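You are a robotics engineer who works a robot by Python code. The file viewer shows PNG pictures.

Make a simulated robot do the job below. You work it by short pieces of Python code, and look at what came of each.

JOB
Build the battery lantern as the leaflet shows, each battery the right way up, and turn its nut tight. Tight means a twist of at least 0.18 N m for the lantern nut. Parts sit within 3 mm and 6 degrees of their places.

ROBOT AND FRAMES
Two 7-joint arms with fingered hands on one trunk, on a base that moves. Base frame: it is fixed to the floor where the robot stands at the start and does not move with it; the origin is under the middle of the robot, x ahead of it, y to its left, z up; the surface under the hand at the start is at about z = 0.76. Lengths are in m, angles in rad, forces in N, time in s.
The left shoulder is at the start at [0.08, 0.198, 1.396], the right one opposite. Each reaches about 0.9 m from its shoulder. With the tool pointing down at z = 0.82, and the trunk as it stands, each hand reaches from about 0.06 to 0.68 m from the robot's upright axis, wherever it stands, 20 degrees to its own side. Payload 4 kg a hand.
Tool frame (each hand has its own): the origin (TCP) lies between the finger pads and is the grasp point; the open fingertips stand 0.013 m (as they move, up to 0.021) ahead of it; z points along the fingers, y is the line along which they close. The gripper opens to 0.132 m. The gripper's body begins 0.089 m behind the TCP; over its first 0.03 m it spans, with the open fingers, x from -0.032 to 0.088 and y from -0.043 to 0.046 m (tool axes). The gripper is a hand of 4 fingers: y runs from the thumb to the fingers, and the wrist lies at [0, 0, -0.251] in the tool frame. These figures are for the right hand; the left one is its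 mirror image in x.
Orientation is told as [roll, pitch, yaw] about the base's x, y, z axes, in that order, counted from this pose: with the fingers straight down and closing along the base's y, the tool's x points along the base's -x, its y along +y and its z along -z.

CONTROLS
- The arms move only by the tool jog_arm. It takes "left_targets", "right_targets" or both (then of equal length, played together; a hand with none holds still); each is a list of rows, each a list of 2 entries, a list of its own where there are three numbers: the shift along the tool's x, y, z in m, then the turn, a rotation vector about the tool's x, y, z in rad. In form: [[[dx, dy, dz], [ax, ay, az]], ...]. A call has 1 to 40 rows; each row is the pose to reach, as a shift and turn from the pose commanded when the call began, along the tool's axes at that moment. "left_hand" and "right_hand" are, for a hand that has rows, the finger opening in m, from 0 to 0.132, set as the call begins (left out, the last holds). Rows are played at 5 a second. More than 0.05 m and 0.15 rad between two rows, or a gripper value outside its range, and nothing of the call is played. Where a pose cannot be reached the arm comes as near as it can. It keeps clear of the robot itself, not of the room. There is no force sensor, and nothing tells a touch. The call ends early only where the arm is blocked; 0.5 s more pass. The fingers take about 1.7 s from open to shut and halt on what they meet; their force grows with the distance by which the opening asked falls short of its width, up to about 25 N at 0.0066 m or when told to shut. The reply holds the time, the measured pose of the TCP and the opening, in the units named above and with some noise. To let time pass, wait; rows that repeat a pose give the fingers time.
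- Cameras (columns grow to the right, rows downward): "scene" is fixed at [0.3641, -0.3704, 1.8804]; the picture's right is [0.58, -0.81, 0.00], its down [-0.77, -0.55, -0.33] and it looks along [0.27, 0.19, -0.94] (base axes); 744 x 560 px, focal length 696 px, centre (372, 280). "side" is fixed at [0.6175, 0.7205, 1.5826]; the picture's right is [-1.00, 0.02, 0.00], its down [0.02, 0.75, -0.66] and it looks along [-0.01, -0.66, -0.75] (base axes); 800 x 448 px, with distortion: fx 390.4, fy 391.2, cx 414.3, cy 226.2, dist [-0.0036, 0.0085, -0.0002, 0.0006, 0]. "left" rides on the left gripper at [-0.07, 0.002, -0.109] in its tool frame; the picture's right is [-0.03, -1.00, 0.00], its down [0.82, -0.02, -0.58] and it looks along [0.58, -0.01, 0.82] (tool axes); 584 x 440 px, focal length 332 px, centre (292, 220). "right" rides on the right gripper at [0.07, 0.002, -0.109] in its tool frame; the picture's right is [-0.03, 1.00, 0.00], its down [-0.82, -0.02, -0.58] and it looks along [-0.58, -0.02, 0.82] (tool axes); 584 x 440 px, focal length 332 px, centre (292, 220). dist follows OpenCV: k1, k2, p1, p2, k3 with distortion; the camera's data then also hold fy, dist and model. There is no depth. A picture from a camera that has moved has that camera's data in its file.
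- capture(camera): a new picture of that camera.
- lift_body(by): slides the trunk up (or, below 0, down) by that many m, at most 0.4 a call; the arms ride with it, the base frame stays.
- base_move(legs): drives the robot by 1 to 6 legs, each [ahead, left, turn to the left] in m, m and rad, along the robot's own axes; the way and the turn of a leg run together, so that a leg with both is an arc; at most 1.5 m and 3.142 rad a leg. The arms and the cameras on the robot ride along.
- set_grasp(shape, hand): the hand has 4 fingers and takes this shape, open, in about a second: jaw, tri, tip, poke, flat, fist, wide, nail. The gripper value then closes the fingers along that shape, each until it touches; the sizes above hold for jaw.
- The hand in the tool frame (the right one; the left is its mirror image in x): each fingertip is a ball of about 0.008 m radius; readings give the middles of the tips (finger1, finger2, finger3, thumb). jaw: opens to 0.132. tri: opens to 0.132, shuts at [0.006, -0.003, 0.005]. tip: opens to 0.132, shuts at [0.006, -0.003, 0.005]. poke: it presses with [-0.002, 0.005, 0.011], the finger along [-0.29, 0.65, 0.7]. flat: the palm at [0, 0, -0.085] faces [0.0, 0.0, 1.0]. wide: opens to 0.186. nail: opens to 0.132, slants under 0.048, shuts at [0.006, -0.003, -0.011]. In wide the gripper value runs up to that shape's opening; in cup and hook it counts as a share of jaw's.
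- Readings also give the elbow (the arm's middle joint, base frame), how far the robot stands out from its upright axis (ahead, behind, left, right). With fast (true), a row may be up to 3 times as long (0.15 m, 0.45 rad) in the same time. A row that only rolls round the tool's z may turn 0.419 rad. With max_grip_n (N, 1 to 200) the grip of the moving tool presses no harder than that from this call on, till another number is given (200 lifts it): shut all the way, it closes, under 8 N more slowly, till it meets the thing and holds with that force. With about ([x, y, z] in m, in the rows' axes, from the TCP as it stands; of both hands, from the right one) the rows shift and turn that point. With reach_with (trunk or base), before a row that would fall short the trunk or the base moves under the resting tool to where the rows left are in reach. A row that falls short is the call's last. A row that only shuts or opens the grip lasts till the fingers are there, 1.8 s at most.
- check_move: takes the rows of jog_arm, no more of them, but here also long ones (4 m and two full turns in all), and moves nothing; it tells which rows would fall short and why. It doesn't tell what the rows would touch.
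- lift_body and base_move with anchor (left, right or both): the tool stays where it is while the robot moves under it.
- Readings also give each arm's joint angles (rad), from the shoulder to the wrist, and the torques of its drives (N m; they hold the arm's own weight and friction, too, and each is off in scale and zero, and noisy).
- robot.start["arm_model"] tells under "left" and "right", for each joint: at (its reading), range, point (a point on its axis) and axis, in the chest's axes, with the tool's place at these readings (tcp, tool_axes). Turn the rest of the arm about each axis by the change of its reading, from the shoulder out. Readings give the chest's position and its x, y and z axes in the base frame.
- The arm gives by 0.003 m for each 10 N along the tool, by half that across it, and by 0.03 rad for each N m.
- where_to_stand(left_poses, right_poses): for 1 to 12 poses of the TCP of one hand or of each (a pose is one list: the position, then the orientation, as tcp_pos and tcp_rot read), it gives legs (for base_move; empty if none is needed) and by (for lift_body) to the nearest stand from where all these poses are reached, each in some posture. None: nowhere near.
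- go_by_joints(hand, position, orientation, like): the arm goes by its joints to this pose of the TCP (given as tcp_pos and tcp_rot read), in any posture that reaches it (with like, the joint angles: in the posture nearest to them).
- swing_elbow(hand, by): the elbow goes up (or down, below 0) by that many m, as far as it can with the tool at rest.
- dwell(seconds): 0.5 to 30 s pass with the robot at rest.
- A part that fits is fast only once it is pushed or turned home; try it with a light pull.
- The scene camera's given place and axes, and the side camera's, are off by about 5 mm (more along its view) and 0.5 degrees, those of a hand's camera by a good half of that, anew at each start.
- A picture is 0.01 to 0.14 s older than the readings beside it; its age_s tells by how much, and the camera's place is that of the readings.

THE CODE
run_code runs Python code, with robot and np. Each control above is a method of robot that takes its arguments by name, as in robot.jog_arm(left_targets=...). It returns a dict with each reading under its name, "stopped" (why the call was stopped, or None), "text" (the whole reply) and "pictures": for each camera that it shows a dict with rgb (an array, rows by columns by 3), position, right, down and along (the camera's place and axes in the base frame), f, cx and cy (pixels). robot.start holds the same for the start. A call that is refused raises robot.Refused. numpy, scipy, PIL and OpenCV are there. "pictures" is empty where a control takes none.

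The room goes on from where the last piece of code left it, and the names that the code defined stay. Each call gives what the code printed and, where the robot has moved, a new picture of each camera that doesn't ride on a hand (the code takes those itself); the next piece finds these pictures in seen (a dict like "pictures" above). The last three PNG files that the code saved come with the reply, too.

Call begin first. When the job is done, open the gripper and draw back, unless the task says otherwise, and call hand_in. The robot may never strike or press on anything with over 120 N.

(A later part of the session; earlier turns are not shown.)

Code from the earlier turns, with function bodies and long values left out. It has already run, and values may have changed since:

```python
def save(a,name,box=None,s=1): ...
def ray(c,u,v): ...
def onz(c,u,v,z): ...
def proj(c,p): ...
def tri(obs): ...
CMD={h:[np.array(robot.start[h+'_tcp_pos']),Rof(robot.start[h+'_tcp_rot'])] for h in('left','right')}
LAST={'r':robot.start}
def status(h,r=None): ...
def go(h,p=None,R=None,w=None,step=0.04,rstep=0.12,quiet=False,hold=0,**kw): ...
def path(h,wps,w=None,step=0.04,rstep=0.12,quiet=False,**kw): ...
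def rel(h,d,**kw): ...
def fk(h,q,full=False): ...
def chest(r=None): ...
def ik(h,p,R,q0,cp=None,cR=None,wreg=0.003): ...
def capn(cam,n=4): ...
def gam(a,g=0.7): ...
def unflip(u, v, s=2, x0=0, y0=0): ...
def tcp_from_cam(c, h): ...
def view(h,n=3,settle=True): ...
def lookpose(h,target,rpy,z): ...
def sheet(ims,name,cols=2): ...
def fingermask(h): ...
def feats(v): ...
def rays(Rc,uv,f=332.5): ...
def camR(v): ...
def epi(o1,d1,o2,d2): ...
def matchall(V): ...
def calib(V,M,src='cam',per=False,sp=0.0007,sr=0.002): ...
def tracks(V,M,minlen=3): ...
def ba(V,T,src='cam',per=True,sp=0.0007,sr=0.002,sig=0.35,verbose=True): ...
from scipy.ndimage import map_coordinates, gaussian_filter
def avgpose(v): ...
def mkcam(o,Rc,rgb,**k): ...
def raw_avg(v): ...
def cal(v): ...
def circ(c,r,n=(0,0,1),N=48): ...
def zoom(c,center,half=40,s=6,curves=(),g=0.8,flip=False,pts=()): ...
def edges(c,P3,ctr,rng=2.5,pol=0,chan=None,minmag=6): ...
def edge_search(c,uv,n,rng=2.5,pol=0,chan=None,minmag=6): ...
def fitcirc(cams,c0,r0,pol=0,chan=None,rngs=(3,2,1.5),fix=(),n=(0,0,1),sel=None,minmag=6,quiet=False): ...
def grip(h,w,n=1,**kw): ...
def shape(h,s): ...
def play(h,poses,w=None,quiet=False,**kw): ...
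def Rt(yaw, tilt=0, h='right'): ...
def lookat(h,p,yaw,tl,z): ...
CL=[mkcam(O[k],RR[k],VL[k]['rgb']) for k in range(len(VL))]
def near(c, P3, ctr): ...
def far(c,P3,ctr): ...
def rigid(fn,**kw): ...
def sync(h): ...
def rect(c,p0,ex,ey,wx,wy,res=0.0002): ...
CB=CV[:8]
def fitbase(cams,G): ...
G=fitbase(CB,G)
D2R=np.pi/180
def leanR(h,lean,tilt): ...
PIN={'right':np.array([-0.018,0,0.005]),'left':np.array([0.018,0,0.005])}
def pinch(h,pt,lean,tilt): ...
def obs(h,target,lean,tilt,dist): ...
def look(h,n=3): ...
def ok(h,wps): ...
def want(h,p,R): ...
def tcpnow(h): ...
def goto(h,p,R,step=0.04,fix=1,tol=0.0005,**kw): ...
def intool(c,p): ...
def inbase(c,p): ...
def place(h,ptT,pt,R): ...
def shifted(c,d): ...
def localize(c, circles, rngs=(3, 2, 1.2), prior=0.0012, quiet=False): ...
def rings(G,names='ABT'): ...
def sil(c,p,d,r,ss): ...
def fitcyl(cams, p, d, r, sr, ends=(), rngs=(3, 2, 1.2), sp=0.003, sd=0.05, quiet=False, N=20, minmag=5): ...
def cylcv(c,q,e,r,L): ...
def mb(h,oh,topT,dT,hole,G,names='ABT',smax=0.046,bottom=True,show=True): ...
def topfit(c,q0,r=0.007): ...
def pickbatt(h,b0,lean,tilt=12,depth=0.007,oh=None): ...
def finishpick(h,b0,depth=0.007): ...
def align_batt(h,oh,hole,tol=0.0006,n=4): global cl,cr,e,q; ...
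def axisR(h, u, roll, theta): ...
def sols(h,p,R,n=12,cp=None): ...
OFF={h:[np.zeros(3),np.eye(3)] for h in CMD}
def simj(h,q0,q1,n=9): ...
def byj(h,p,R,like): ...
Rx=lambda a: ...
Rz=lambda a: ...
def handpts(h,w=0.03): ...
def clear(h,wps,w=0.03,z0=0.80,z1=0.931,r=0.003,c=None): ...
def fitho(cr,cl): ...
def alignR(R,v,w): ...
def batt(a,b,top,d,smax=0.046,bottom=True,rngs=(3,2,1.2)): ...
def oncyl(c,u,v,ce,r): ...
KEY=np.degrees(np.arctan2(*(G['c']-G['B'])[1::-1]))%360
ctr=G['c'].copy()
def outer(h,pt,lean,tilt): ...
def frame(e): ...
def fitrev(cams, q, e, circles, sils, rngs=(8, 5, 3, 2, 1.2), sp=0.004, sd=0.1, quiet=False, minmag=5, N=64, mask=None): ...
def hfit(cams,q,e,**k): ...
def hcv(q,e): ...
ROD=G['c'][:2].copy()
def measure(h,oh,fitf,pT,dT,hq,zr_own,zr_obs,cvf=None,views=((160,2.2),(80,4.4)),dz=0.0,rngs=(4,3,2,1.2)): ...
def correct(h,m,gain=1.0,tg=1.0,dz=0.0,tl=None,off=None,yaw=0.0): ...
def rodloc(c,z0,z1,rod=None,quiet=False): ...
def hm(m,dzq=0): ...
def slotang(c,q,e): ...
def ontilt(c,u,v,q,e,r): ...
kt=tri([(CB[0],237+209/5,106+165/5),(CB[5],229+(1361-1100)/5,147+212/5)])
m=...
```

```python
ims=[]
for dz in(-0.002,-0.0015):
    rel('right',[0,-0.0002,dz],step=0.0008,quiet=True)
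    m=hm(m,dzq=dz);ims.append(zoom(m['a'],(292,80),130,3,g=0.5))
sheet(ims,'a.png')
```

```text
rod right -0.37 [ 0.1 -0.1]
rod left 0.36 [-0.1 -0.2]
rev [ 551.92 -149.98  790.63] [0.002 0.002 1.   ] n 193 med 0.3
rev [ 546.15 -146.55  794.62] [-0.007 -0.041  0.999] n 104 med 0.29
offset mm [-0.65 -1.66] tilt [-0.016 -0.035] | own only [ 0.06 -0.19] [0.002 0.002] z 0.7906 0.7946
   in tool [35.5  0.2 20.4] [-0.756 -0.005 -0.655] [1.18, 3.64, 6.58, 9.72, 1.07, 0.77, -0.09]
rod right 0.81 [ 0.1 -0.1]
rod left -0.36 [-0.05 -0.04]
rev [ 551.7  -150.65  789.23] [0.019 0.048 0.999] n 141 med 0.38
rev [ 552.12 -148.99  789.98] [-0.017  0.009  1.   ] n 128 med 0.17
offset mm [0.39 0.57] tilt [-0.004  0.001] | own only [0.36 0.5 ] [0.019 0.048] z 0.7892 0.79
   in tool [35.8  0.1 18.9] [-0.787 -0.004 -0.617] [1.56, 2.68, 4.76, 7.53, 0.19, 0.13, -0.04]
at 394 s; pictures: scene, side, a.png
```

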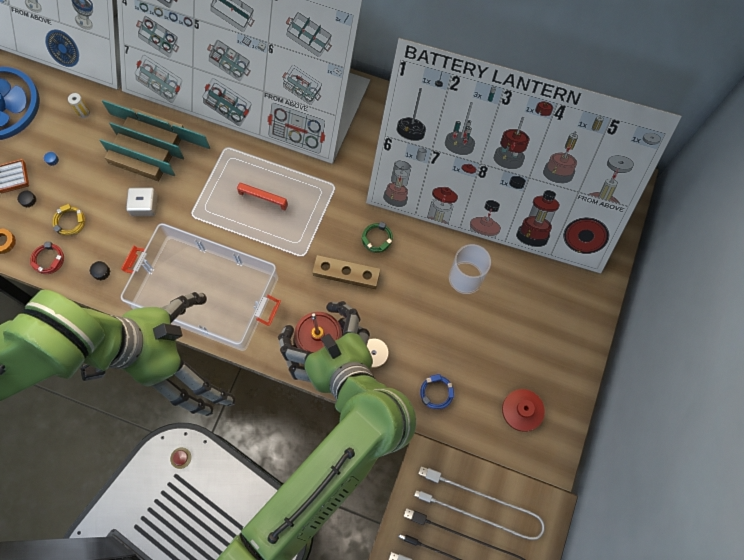

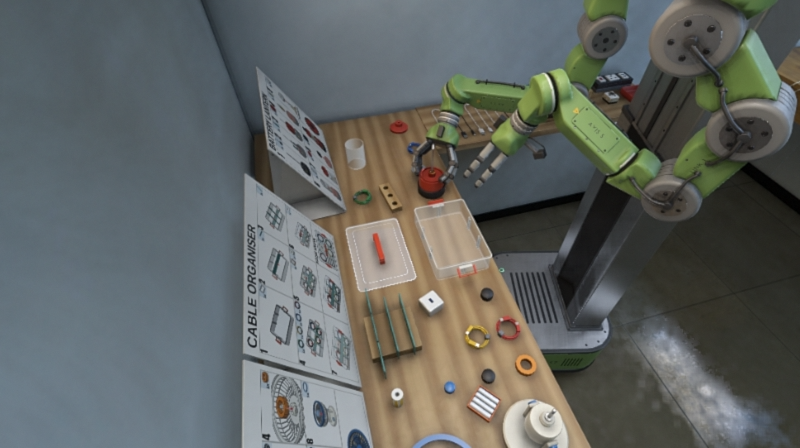

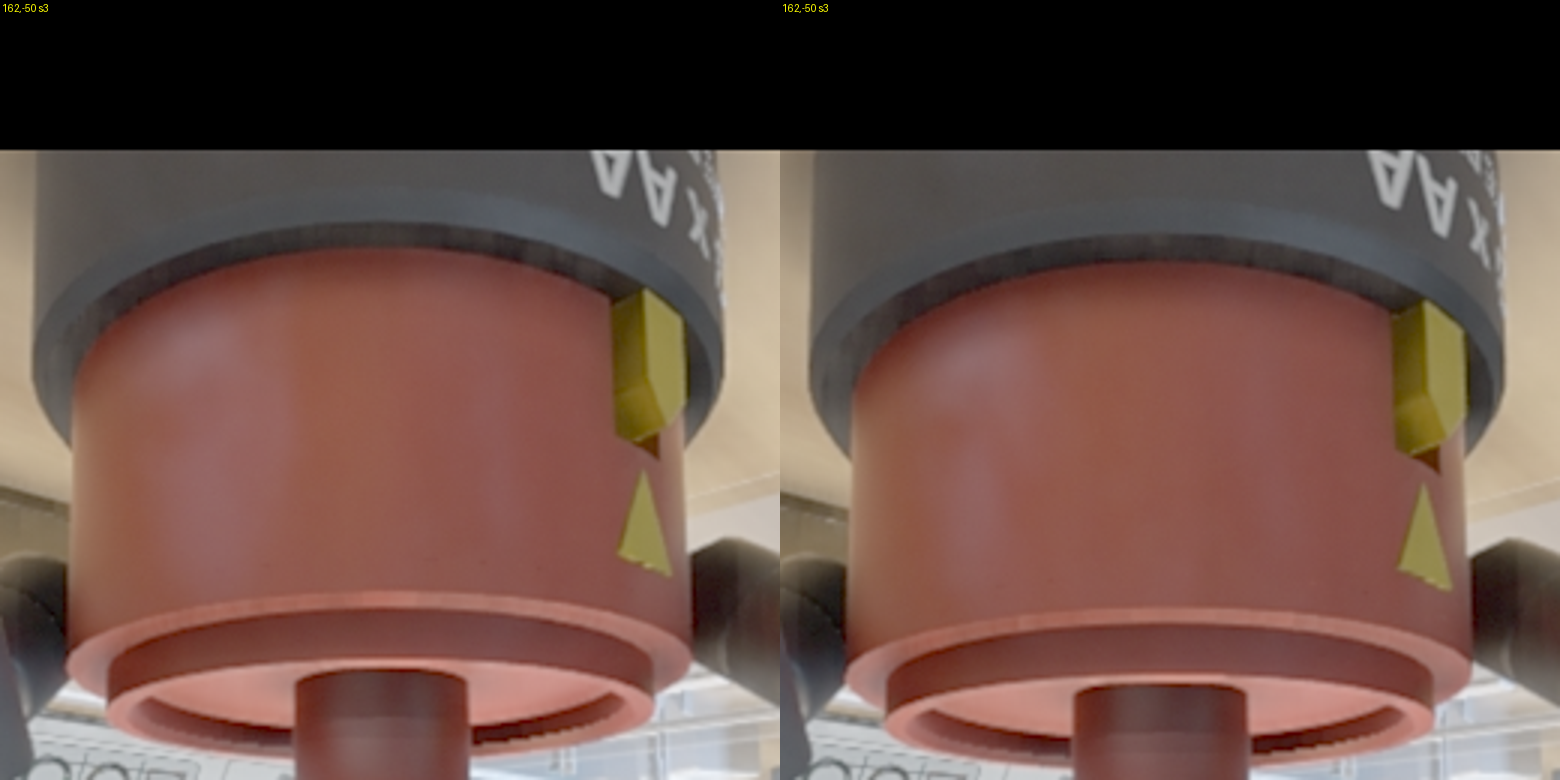

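```python
rel('right',[0,0,0.001],quiet=True)
def openw(h,w,n=3):
    grip(h,w,n)
    for i in range(6):
        t=np.array(LAST['r'][h+'_fingertips'])
        if abs(t[:,1]).min()>w/2+0.008-0.003: break
        LAST['r']=robot.dwell(seconds=0.5)
    print('open',np.round(t[:,1],4))
openw('right',0.10)
o2=np.array([np.cos(246*D2R),np.sin(246*D2R),0])
ws=[(CMD['right'][0]+o2*0.03+[0,0,0.015],CMD['right'][1]),(CMD['right'][0]+o2*0.09+[0,0,0.04],CMD['right'][1])]
print(ok('right',ws),clear('right',ws,0.1))
path('right',ws,step=0.015)
orr=obs('right',[ctr[0],ctr[1],0.86],245,30,0.27);print(ok('right',[orr]),clear('right',[orr],0.132))
go('right',*orr,w=0.132)
cr=look('right');cl=look('left')
q,e=hfit([cr,cl],np.r_[ctr[:2],0.7905],[0,0,1.],rngs=(3,2,1.2));print(slotang(cr,q,e))
sheet([zoom(c,q+e*0.06,120,3,hcv(q,e)) for c in(cr,cl)],'a.png')
```

```text
right w 0.1004 [[0.0179, 0.058, 0.0057], [-0.0182, 0.0585, 0.0054], [-0.0177, -0.0579, 0.0047], [0.0182, -0.0583, 0.0064]]
open [ 0.058   0.0585 -0.0579 -0.0583]
True [37, 48]
right t 399.0 pos [ 0.5189 -0.2248  0.8677] rot [-0.008 -0.853  1.15 ] w 0.1004 err mm [-0.4 -0.4 -0.5] rerr [-0.001 -0.002  0.002] stop None
True [92]
right t 400.2 pos [ 0.4948 -0.2658  0.9136] rot [ 0.002 -0.523  1.133] w 0.1318 err mm [-0.2  1.1 -0.4] rerr [ 0.     0.002 -0.   ] stop None
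rev [ 552.68 -149.42  789.39] [0.    0.018 1.   ] n 352 med 0.3
199.71249238409192
at 401 s; pictures: scene, side, a.png
```

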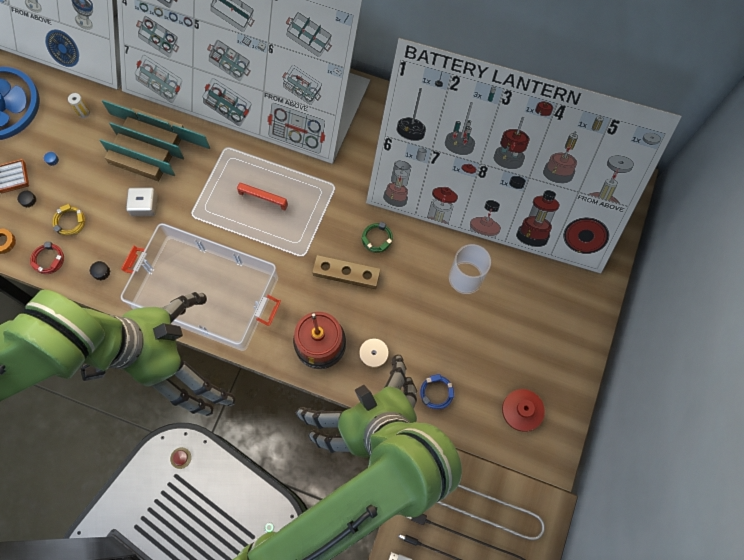

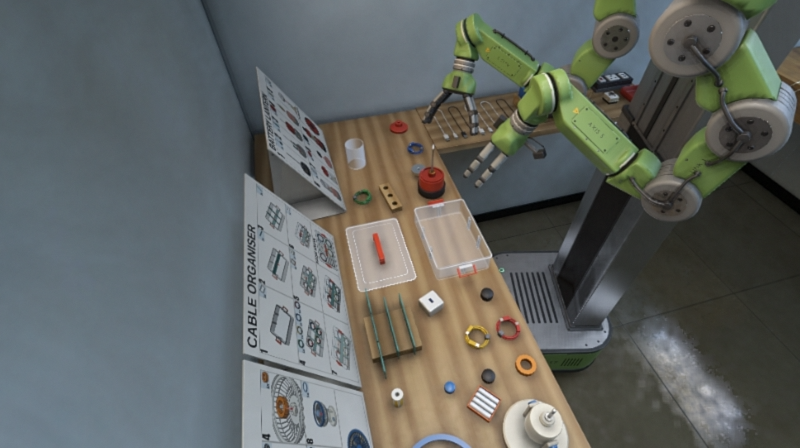

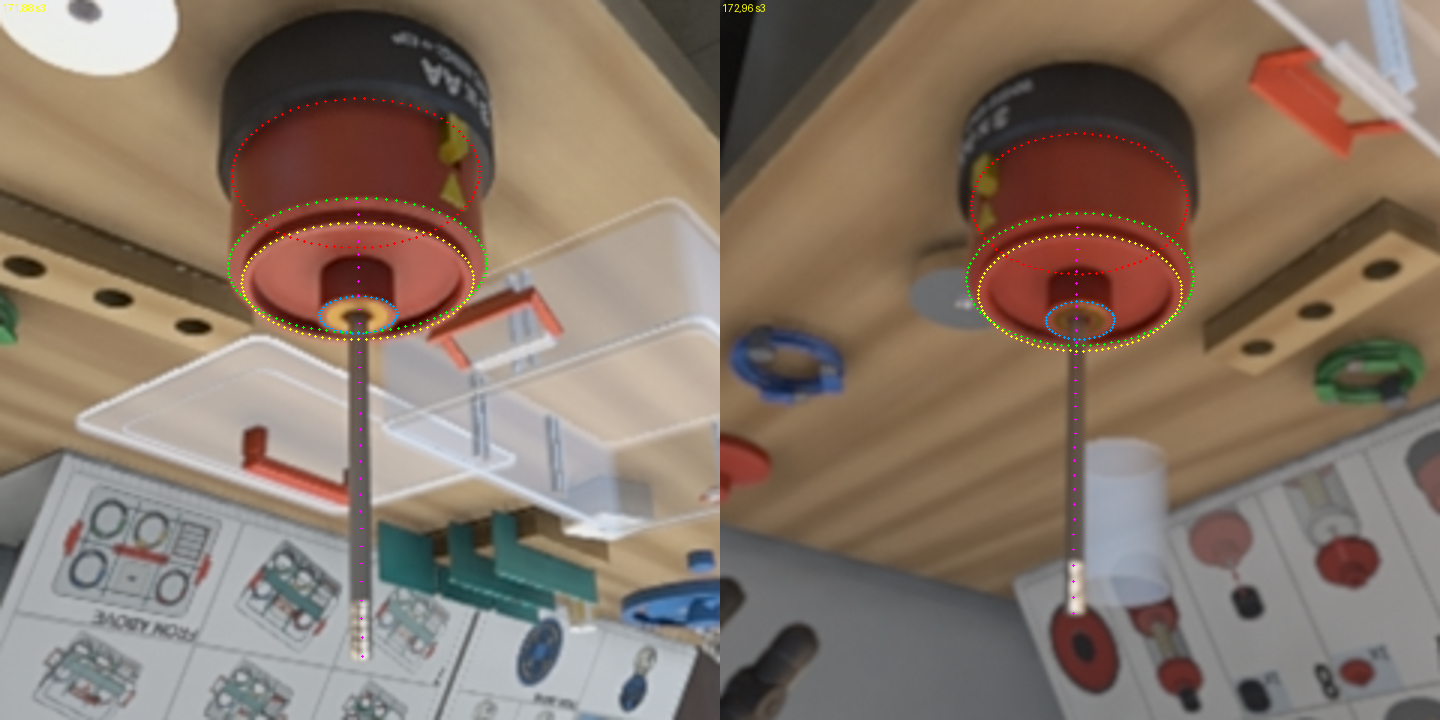

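```python
p,res=tri([(CL[0],232.5,37),(CL[1],1007-584,80),(CL[4],327,1231-880)]);print(p,res)
lt=fitcirc([CL[k] for k in(0,1,4,5,6)],p,0.011,-1,rngs=(3,2,1.2))
print('divider end',tri([(CL[0],297,22),(CL[4],291,1211-880)]),tri([(CL[0],296,24),(CL[1],1031-584,102)]))
print('leaflet corner',onz(CL[4],296,1231-880,0.76),onz(CL[1],1078-584,52,0.76),'ring',onz(CL[0],157,70,0.77))
wl=[([0.47,0.05,0.93],leanR('left',170,20)),([0.55,0.28,0.93],leanR('left',200,20))]
v1=obs('left',lt[:3]-[0,0,0.01],235,10,0.24);v2=obs('left',lt[:3]-[0,0,0.01],185,15,0.24)
print(v1[0],v2[0],ok('left',wl+[v1,v2]))
```

```text
[0.6482 0.4663 0.8033] [0.0004, 0.0001, 0.0003]
circle [648.29 465.77 803.44  11.28] n 240 med 0.06
divider end (array([0.6716, 0.4196, 0.7631]), [0.0011, 0.0011]) (array([0.6723, 0.4206, 0.7673]), [0.0024, 0.0024])
leaflet corner [0.7233 0.4442 0.76  ] [0.7249 0.447  0.76  ] ring [0.5933 0.5306 0.77  ]
[0.6022 0.3971 0.8676] [0.56   0.4564 0.8601] True
at 401 s; pictures: scene, side
```

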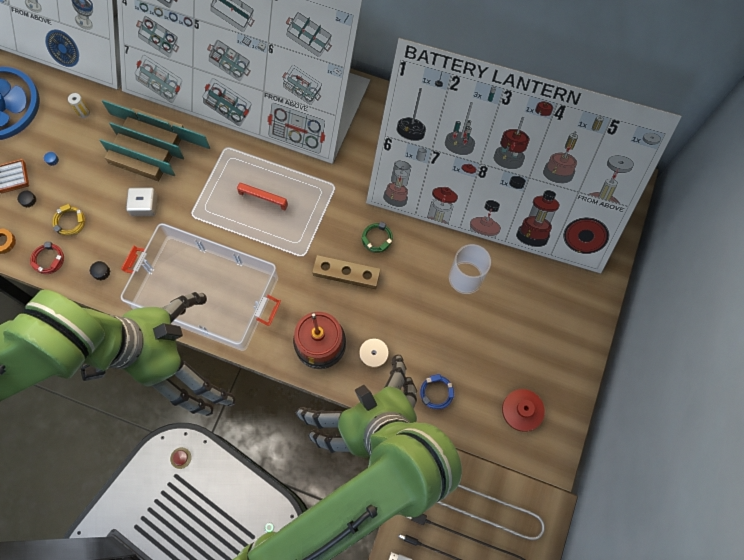

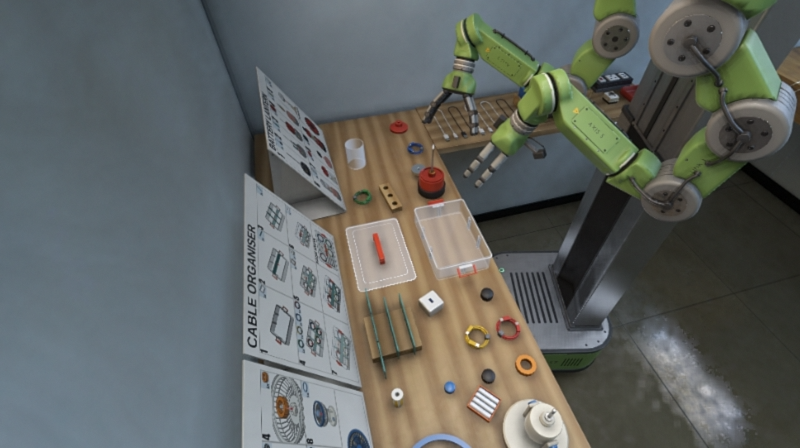

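```python
OFF['left']=[np.zeros(3),np.eye(3)]
v1=obs('left',lt[:3]-[0,0,0.01],235,10,0.26);v2=obs('left',lt[:3]-[0,0,0.01],170,12,0.24)
path('left',wl+[v1]);a1=look('left');go('left',*v2);a2=look('left')
lt=fitcirc([a1,a2],lt[:3],0.011,-1,rngs=(3,2,1.2));lh=fitcirc([a1,a2],lt[:3],0.0035,1,rngs=(2,1.2))
lb=fitcirc([a1,a2],np.r_[lt[:2],0.76],0.011,0,rngs=(3,2,1.2),sel=near,fix=(0,1,3))
sheet([zoom(c,lt[:3]-[0,0,.01],120,3,[circ(x[:3],x[3]) for x in(lt,lh,lb)]) for c in(a1,a2)],'a.png')
```

```text
NOTE ['stopped in row 9 (right hand): the arm was blocked; the commanded pose is now the measured one']
STOPPED stopped in row 9 (right hand): the arm was blocked; the commanded pose is now the measured one
left t 403.8 pos [0.5069 0.1634 0.9292] rot [ 0.004  0.345 -3.065] w 0.132 err mm [ -87.4 -221.9   47.5] rerr [ 0.084 -0.155 -0.882] stop stopped in row 9 (right hand): the arm was blocked; the commanded pose is now the measured one
Traceback (most recent call last):
  File "code87", line 4, in <module>
    path('left',wl+[v1]);a1=look('left');go('left',*v2);a2=look('left')
    ~~~~^^^^^^^^^^^^^^^^
  File "code3", line 42, in path
    return play(h,rows_for(h,wps,step,rstep),w,quiet,**kw)
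  File "code20", line 17, in play
    print('STOPPED',r['stopped']); status(h); CMD[h]=list(meas(h,r)); raise RuntimeError('move ended short')
                                                                      ^^^^^^^^^^^^^^^^^^^^^^^^^^^^^^^^^^^^^^
RuntimeError: move ended short
at 404 s; pictures: scene, side
```

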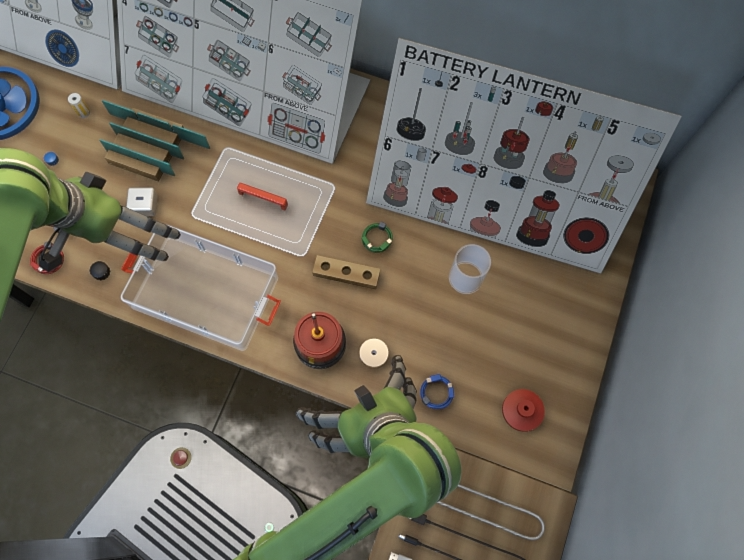

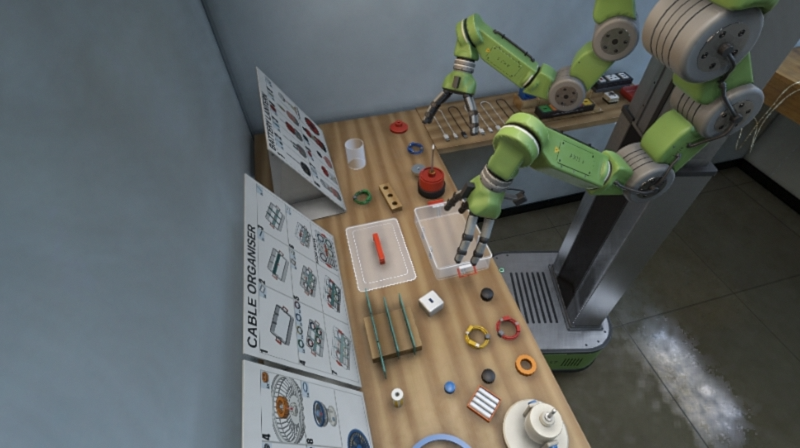

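```python
print(LAST['r']['text']);status('right')
save(seen['side']['rgb'],'a.png',(400,0,800,220),4)
cr=capn('right',1);save(cr['rgb'],'b.png')
cp,cR=chest();print(np.array([cp+cR@x for x in fk('right',LAST['r']['right_joint angles'],True)[2]]))
```

```text
t: 403.8
left_tcp_pos: [0.5069, 0.1634, 0.9292]
left_tcp_rot: [0.004, 0.345, -3.065]
left_width: 0.132
left_shape: jaw
left_fingertips: [[-0.0178, 0.0736, 0.0058], [0.0178, 0.0736, 0.0043], [0.0175, -0.0742, 0.0057], [-0.018, -0.0739, 0.0052]]
left_joint angles: [0.161, -0.71, 0.93, 1.864, 0.787, -2.164, -0.89]
left_joint torques: [-0.55, 2.0, 7.86, 5.7, -0.01, 0.3, 0.0]
left_elbow: [0.1408, 0.1132, 1.0473]
right_tcp_pos: [0.4944, -0.266, 0.9131]
right_tcp_rot: [0.002, -0.522, 1.132]
right_width: 0.1318
right_shape: jaw
right_fingertips: [[0.0177, 0.0746, 0.0054], [-0.0177, 0.0736, 0.0057], [-0.0185, -0.0739, 0.0069], [0.0176, -0.0728, 0.0057]]
right_joint angles: [0.379, -0.45, 0.644, 1.857, 1.599, -2.559, -1.808]
right_joint torques: [0.96, 3.47, 6.97, 8.78, 0.62, 0.6, -0.07]
right_elbow: [0.1743, -0.2735, 1.0226]
left joints allow a turn about the tool's z of: [2.269, 0.0]
trunk travel left (down, up): [-0.741, 0.099]
robot x, y, heading: [0.1006, -0.0796, 0.001]
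stands out: [0.483, 0.275, 0.327, 0.365]
chest position: [0.1008, -0.0782, 1.3302]
chest axes: [[1.0, 0.0001, -0.0006], [-0.0001, 1.0, 0.0002], [0.0006, -0.0002, 1.0]]
stopped in row 9 (right hand): the arm was blocked; the commanded pose is now the measured one
right t 403.8 pos [ 0.4944 -0.266   0.9131] rot [ 0.002 -0.522  1.132] w 0.1318 err mm [-0.6  0.9 -0.9] rerr [-0.001  0.002 -0.001] stop stopped in row 9 (right hand): the arm was blocked; the commanded pose is now the measured one
[[ 0.178  -0.2744  1.4306]
 [ 0.1781 -0.2745  1.3306]
 [ 0.1105 -0.2476  1.1793]
 [ 0.1736 -0.2727  1.0215]
 [ 0.2694 -0.3109  1.0348]
 [ 0.4403 -0.3789  1.131 ]
 [ 0.4551 -0.3473  1.0703]]
at 404 s; pictures: a.png, b.png
```

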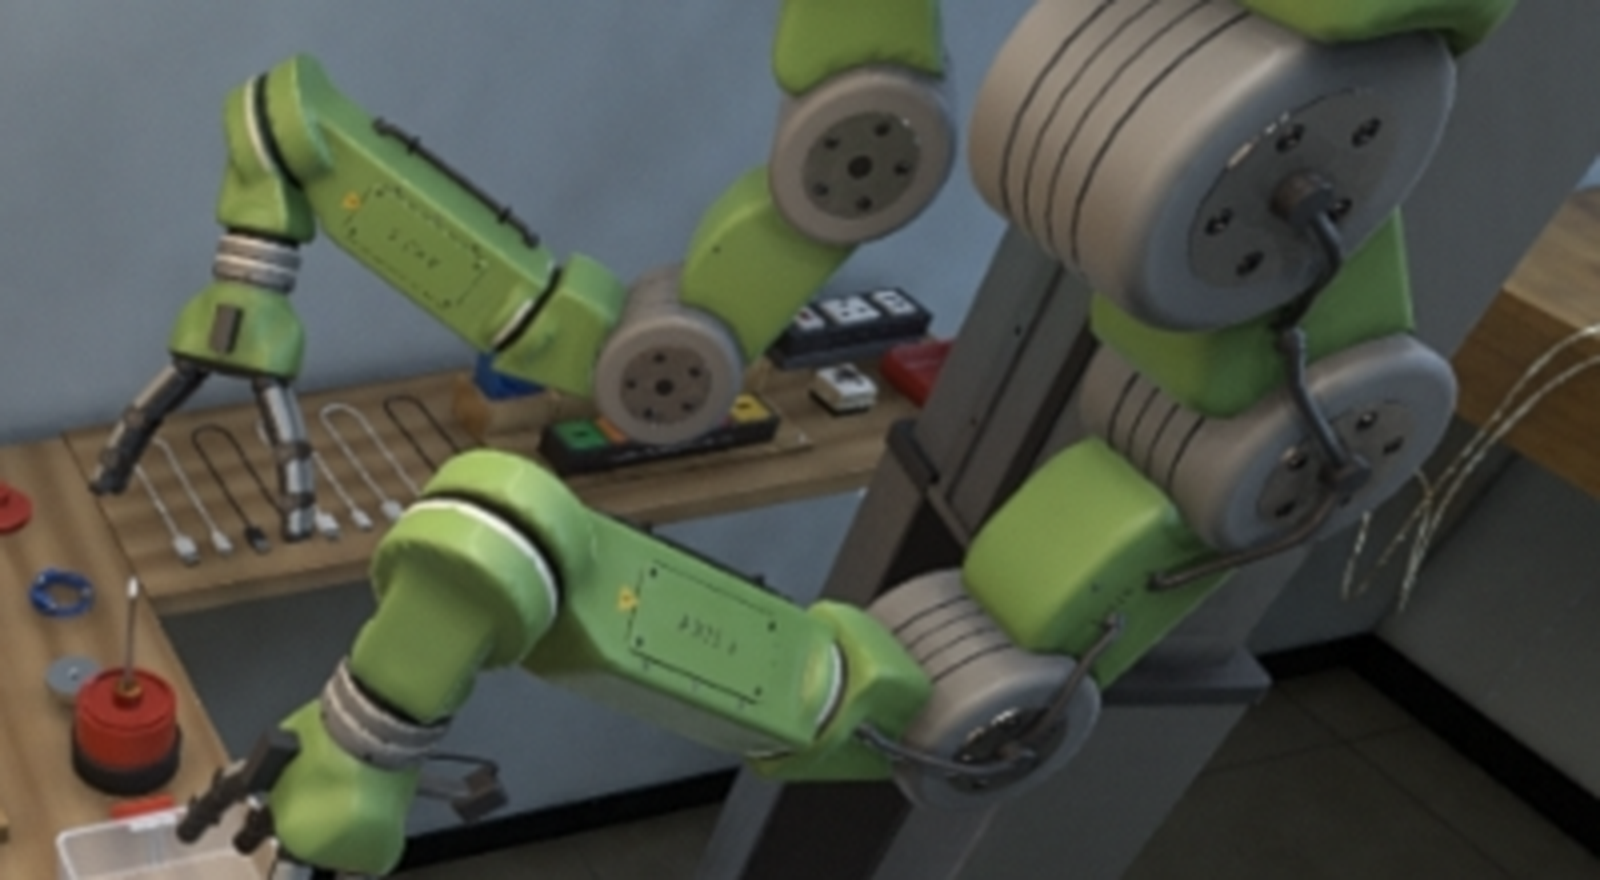

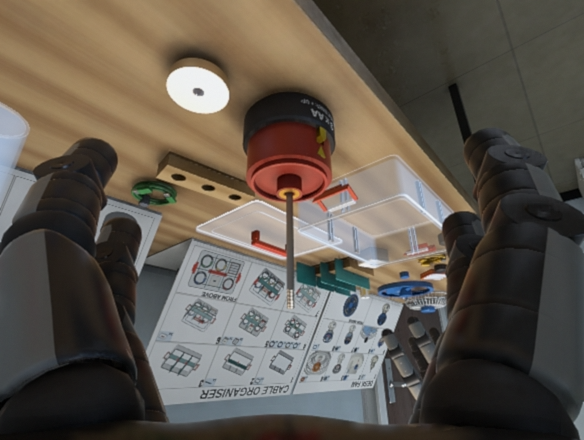

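```python
sync('right');sync('left')
ws=[([0.57,0.20,0.92],leanR('left',190,18)),([0.59,0.32,0.90],leanR('left',215,12)),v1]
print(ok('left',ws))
for w in ws:
    go('left',*w,step=0.02,rstep=0.06);print(LAST['r']['left_elbow'],LAST['r']['left_joint angles'],LAST['r']['chest position'])
a1=look('left');go('left',*v2,step=0.02,rstep=0.08);a2=look('left')
lt=fitcirc([a1,a2],lt[:3],0.011,-1,rngs=(3,2,1.2));lh=fitcirc([a1,a2],lt[:3],0.0035,1,rngs=(2,1.2))
lb=fitcirc([a1,a2],np.r_[lt[:2],0.76],0.011,0,rngs=(3,2,1.2),sel=near,fix=(0,1,3))
sheet([zoom(c,lt[:3]-[0,0,.01],120,3,[circ(x[:3],x[3]) for x in(lt,lh,lb)]) for c in(a1,a2)],'a.png')
```

```text
right t 404.3 pos [ 0.4946 -0.2659  0.9131] rot [ 0.002 -0.522  1.134] w 0.1318 err mm [0.3 0.3 0.3] rerr [-0.    -0.001  0.   ] stop None
left t 404.8 pos [0.5072 0.1631 0.9291] rot [ 0.004  0.345 -3.065] w 0.132 err mm [0.3 0.8 0.4] rerr [-0.001 -0.     0.001] stop None
True
left t 406.1 pos [0.5674 0.2004 0.9192] rot [ 0.007  0.312 -2.968] w 0.132 err mm [-2.6  0.4 -0.8] rerr [-0.007  0.001 -0.003] stop None
[0.2091, 0.1244, 1.0472] [0.223, -0.466, 0.939, 1.588, 0.784, -2.175, -0.853] [0.1011, -0.0795, 1.3323]
left t 408.5 pos [0.5901 0.3203 0.9012] rot [-0.004  0.211 -2.534] w 0.132 err mm [0.1 0.3 1.2] rerr [ 0.004  0.001 -0.002] stop None
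[0.2774, 0.1637, 1.0635] [0.438, -0.18, 0.909, 1.232, 0.728, -2.183, -0.648] [0.1009, -0.0794, 1.3323]
left t 410.1 pos [0.5942 0.3868 0.8818] rot [ 0.002  0.169 -2.18 ] w 0.132 err mm [-0.1  1.5  0.1] rerr [-0.006  0.002  0.001] stop None
[0.308, 0.1937, 1.077] [0.539, 0.005, 0.833, 1.026, 0.654, -2.11, -0.44] [0.1003, -0.0788, 1.3311]
left t 414.2 pos [0.5638 0.4784 0.865 ] rot [0.002 0.212 2.968] w 0.132 err mm [-0.3 -0.5  0.3] rerr [-0.002 -0.002  0.001] stop None
circle [647.75 466.02 803.84  11.2 ] n 96 med 0.32
circle [647.93 466.12 802.97   3.33] n 95 med 0.34
circle [647.75 466.02 764.26  11.  ] n 18 med 0.34
at 415 s; pictures: scene, side, a.png
```

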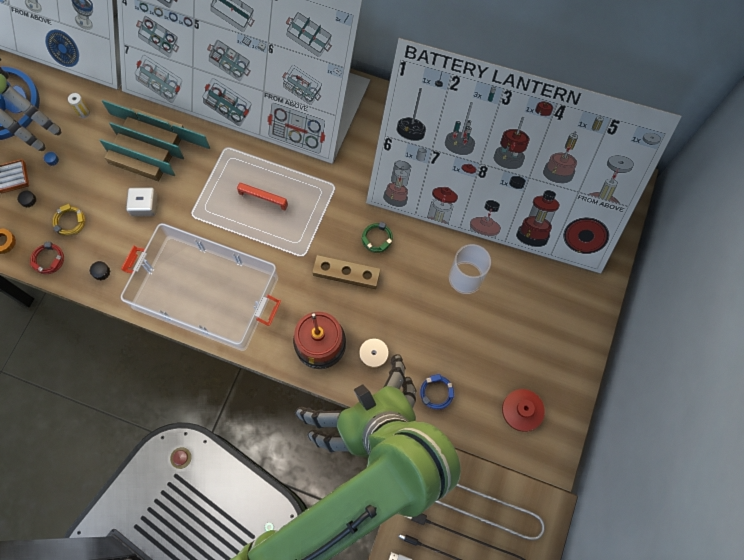

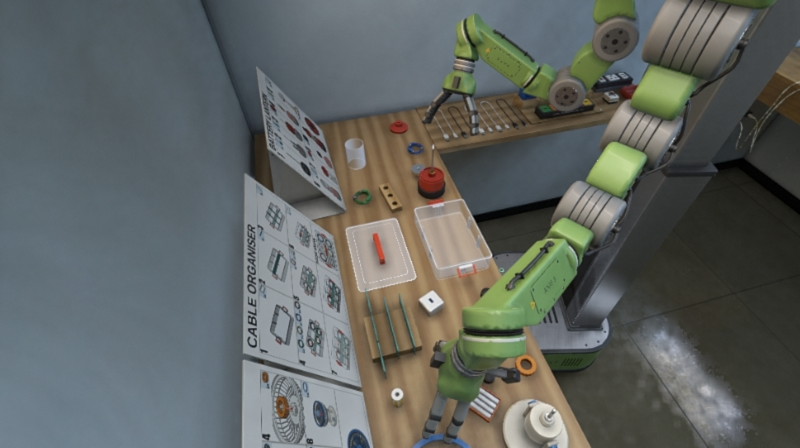

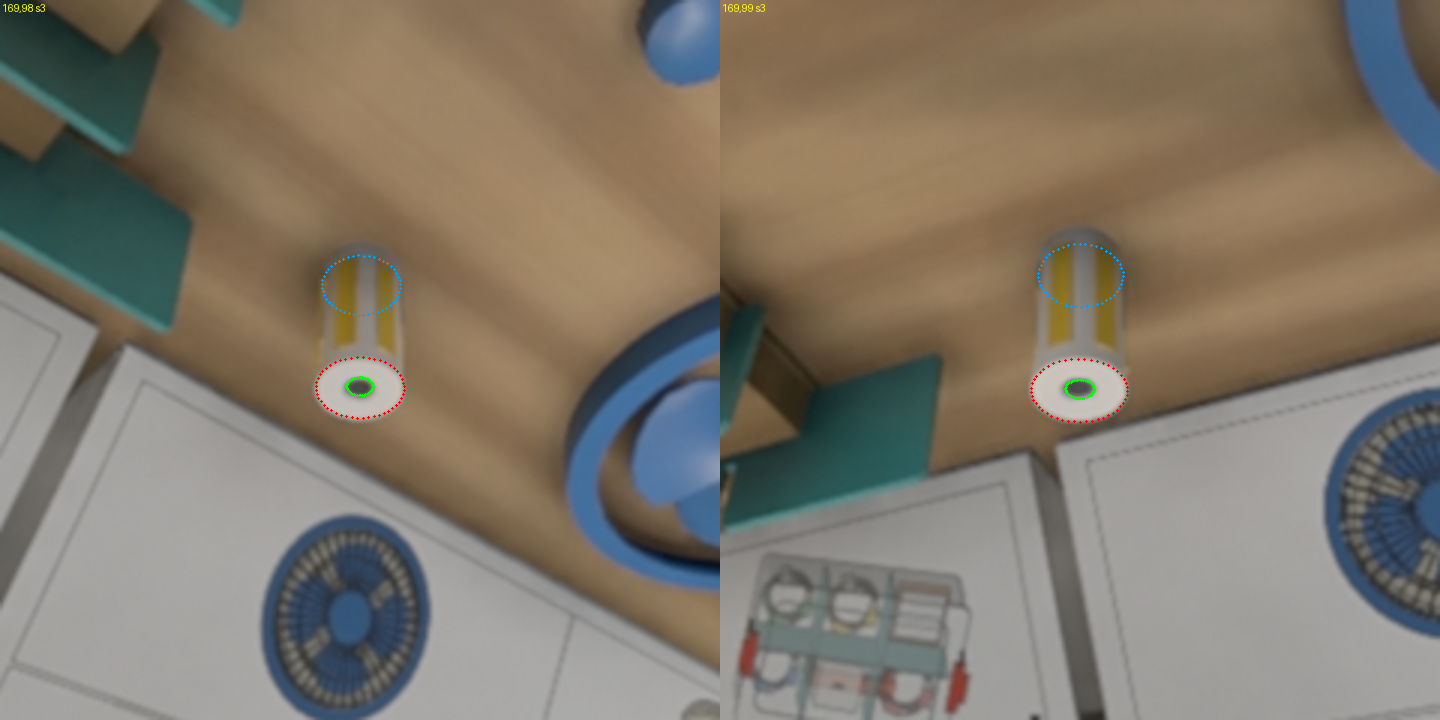

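```python
dv=tri([(a1,169+168/3,98+330/3),(a2,169+(928-720)/3,99+478/3)]);print('divider corner',dv)
pk=pinch('left',np.r_[lt[:2],lt[2]-0.009],168,12)
ws=[(pk[0]+[0,0,0.06],pk[1]),pk];print(ok('left',ws),clear('left',ws,0.038,0.76,dv[0][2],0.002,dv[0]))
go('left',*ws[0],w=0.038,step=0.02)
goto('left',pk[0]+[0,0,0.022],pk[1],step=0.012,fix=1)
goto('left',*pk,step=0.007,fix=1)
def centre_on(h,b0,r,depth,P,pol=-1,tol=0.0009):
    for i in range(3):
        c=look(h);b=fitcirc([c],b0[:3],r,pol,fix=(2,3),rngs=(4,2,1.5),quiet=True);g=intool(c,b[:3]-[0,0,depth]);print('grasp point in tool',g,proj(c,b[:3]))
        if np.linalg.norm((g-P)[:2])<tol or i==2: break
        dv=c['tcp'][1]@(g-P);dv[2]=0;rel(h,dv*0.75,quiet=True)
    return c,b,g
c,b,g=centre_on('left',lt,0.0111,0.009,PIN['left'])
save(zoom(c,(292,200),130,3,[circ(b[:3],.011)]),'a.png')
```

```text
divider corner (array([0.6737, 0.4228, 0.8054]), [0.0, 0.0])
True [52, 25]
left t 416.0 pos [0.6299 0.4706 0.8582] rot [0.003 0.209 2.938] w 0.0624 err mm [0.4 0.7 2.2] rerr [-0.003  0.001  0.005] stop None
left err mm [ 0.   0.6 -0.8] mrad [ 1.4  0.5 -4.1]
left err mm [ 0.1 -0.5  0.4] mrad [ 4.1 -0.3  5.2]
left err mm [-0.3 -1.8  0.3] mrad [ 2.7 -0.2  5.9]
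left err mm [0.1 0.7 0.7] mrad [3.7 0.2 5.1]
grasp point in tool [ 0.0186 -0.0014  0.0045] [290.275  252.2931]
grasp point in tool [ 0.0182 -0.0003  0.0044] [287.7112 251.7035]
at 423 s; pictures: scene, side, a.png
```

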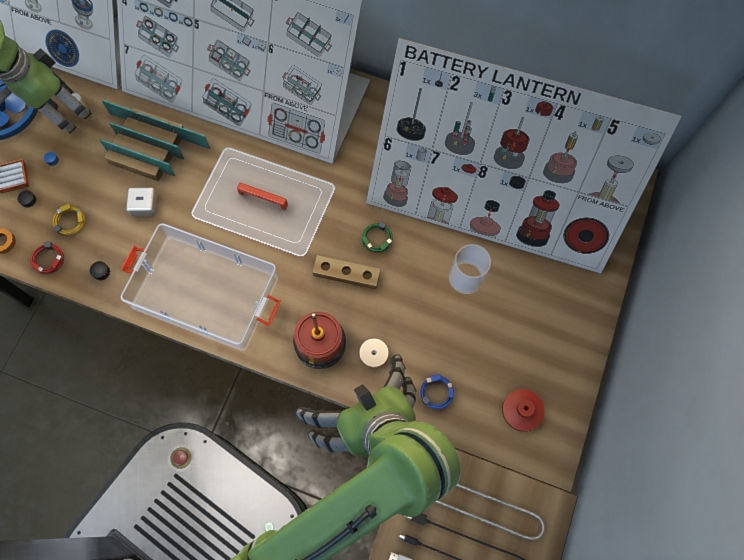

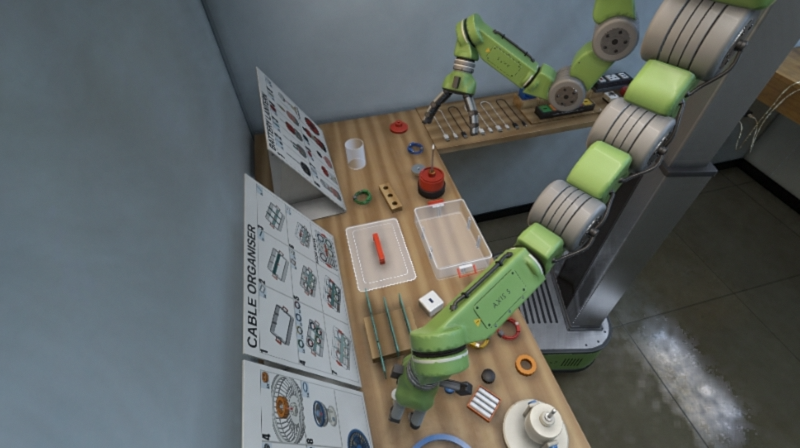

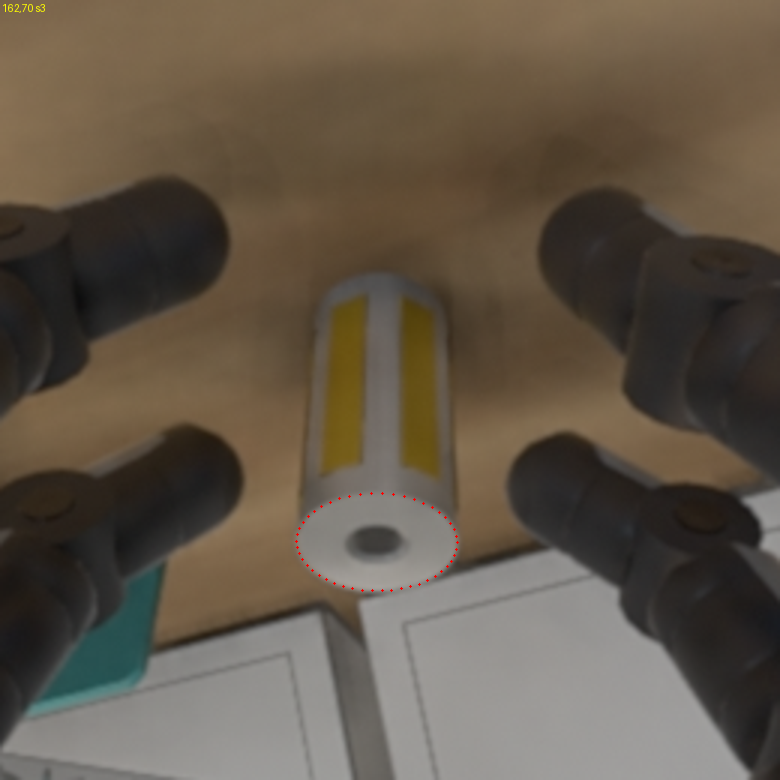

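```python
grip('left',0.026,2,max_grip_n=15);grip('left',0.016,4)
c0=look('left');b=fitcirc([c0],lt[:3],0.0111,-1,fix=(2,3),rngs=(4,2,1.5))
LL=0.044;lT=intool(c0,b[:3]-[0,0,LL]);lD=c0['tcp'][1].T@np.array([0,0,1.])
rel('left',[0,0,0.012],step=0.003,quiet=True);rel('left',[0,0,0.08],step=0.015)
path('left',[([0.60,0.33,0.90],None),([0.58,0.12,0.90],None)],step=0.025)
r=robot.lift_body(by=0.085);LAST['r']=r;print(r['chest position'],r['stopped']);sync('left');sync('right')
def lfit(cams,q,e,**k):
    ks=list(range(len(cams)))
    return fitrev(cams,q,e,[(0,.011,'near',ks),(LL,.011,'all',ks)],[(0.003,.028,.0112,ks)],**k)
def lcv(q,e): return [circ(q,.011,e,40),circ(q+e*LL,.011,e,40),np.linspace(G['c'],np.r_[G['c'][:2],0.93],30)]
c=look('left');q,e=lfit([c],inbase(c,lT),c['tcp'][1]@lD,rngs=(3,2,1.2),sp=0.0015,sd=0.03);print(intool(c,q),lT)
save(zoom(c,(292,200),130,3,lcv(q,e)),'a.png')
RL=leanR('left',150,12)
ws=[place('left',lT,[0.56,-0.04,0.945],RL),place('left',lT,np.r_[ROD,0.945],RL),place('left',lT,np.r_[ROD,0.835],RL)]
print(ok('left',ws),clear('left',ws,0.02))
orr=obs('right',[ctr[0],ctr[1],0.90],245,30,0.27);print(orr[0],ok('right',[orr]))
```

```text
left w 0.0243 [[-0.0179, 0.0208, 0.0056], [0.0178, 0.0209, 0.0047], [0.0184, -0.0205, 0.005], [-0.018, -0.0206, 0.0064]]
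left w 0.0164 [[-0.0179, 0.0161, 0.0055], [0.0185, 0.0169, 0.0066], [0.0184, -0.017, 0.0058], [-0.0181, -0.0149, 0.0047]]
circle [647.93 466.21 803.84  11.1 ] n 48 med 0.12
left t 429.5 pos [0.6288 0.4692 0.8867] rot [-0.002  0.212  2.928] w 0.0168 err mm [-1.1 -0.7 -0.9] rerr [-0.001 -0.003 -0.005] stop None
left t 433.2 pos [0.5794 0.1206 0.9017] rot [-0.002  0.211  2.928] w 0.0166 err mm [-0.6  0.6  1.7] rerr [-0.001 -0.002 -0.005] stop None
[0.1015, -0.0787, 1.4103] None
left t 435.2 pos [0.5801 0.1201 0.9849] rot [0.    0.211 2.928] w 0.017 err mm [-0.7  0.1 -0.6] rerr [-0.002 -0.001  0.001] stop None
right t 435.7 pos [ 0.495  -0.2671  0.9982] rot [ 0.003 -0.522  1.132] w 0.1318 err mm [ 0.8 -0.4 -0.5] rerr [-0.    -0.001 -0.   ] stop None
rev [597.23 117.96 951.76] [-0.007 -0.032  0.999] n 119 med 0.16
[ 0.009  -0.0015  0.0364] [ 0.0107 -0.0003  0.0386]
True [94, 41, 7]
[ 0.495  -0.2669  0.954 ] True
at 436 s; pictures: scene, side, a.png
```

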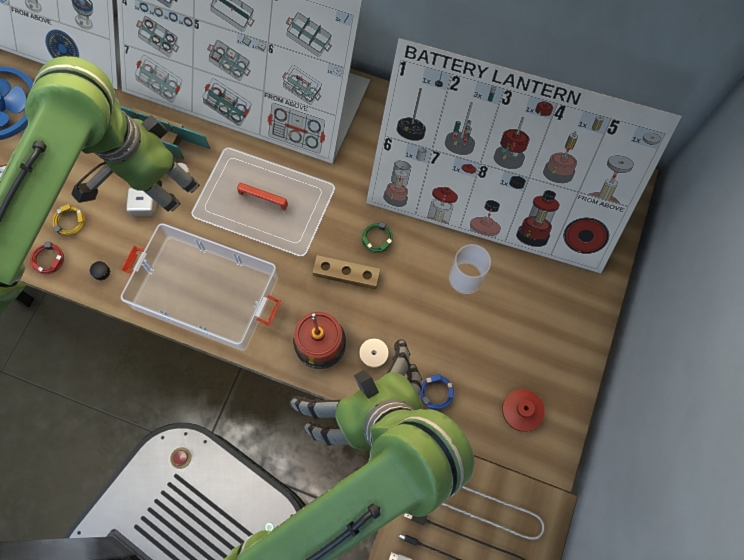

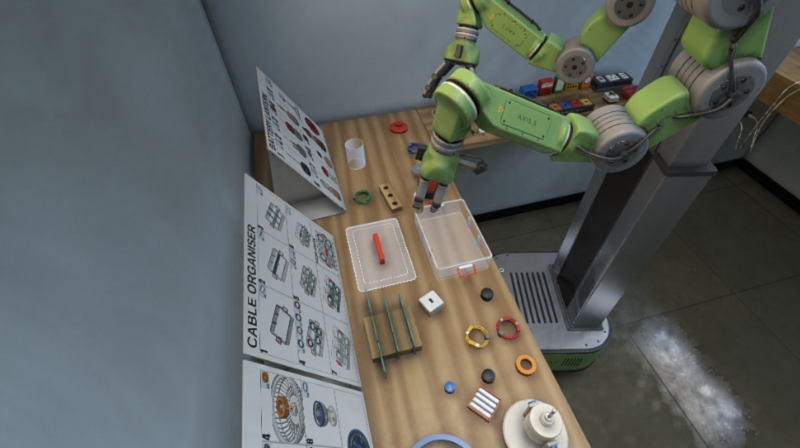

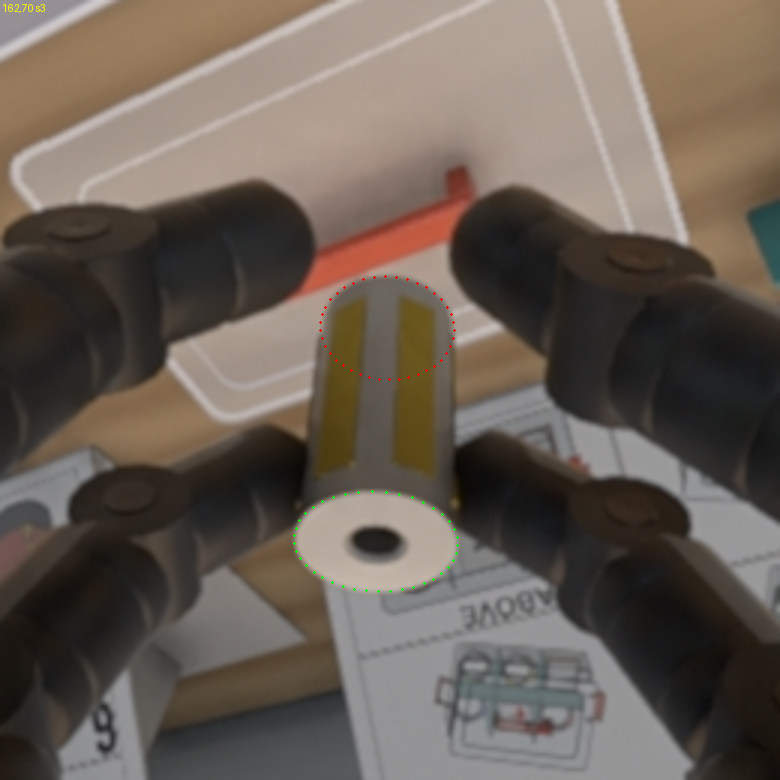

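```python
go('right',*orr,step=0.02)
ws=[place('left',lT,[0.56,-0.04,0.945],RL),place('left',lT,np.r_[ROD,0.941],RL)]
path('left',ws,step=0.025,rstep=0.08)
def lm(m,zown=(0.85,0.905),zobs=(0.87,0.912),hq=0.0):
    r=measure('left','right',lfit,m['pT'],m['dT'],hq,zown,zobs,lcv,views=((110,3.2),(55,6.4)),rngs=(3,2,1.2))
    print('   in tool',np.round(r['pT']*1000,1),np.round(r['dT'],3),LAST['r']['left_joint torques']);return r
def lfit(cams,q,e,**k):
    ks=list(range(len(cams)));k.setdefault('sp',0.0015);k.setdefault('sd',0.03)
    return fitrev(cams,q,e,[(0,.011,'near',ks),(LL,.011,'all',ks)],[(0.003,.028,.0112,ks)],**k)
m=lm(dict(pT=np.array([0.0105,-0.0015,0.038]),dT=c['tcp'][1].T@e))
```

```text
right t 437.9 pos [ 0.4944 -0.2666  0.9537] rot [ 0.003 -0.522  1.132] w 0.1318 err mm [-0.6  0.3 -0.3] rerr [-0.     0.003 -0.001] stop None
left t 441.4 pos [ 0.537  -0.1406  0.978 ] rot [0.    0.207 2.627] w 0.0169 err mm [1.3 0.1 1.5] rerr [0.001 0.002 0.009] stop None
rod left -0.04 []
rod right 0.4 [ 0.2 -0.2]
rev [ 551.72 -148.12  944.1 ] [-0.    -0.007  1.   ] n 118 med 0.11
rev [ 547.9  -157.83  944.61] [0.04  0.032 0.999] n 84 med 0.26
offset mm [0.57 1.18] tilt [ 0.016 -0.016] | own only [-0.19  1.61] [-0.    -0.007] z 0.9441 0.9446
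   in tool [ 8.9 -0.3 36.2] [ 0.208  0.006 -0.978] [-0.3, 7.09, 10.34, 5.63, -0.01, 0.11, -0.07]
at 442 s; pictures: scene, side, a.png
```

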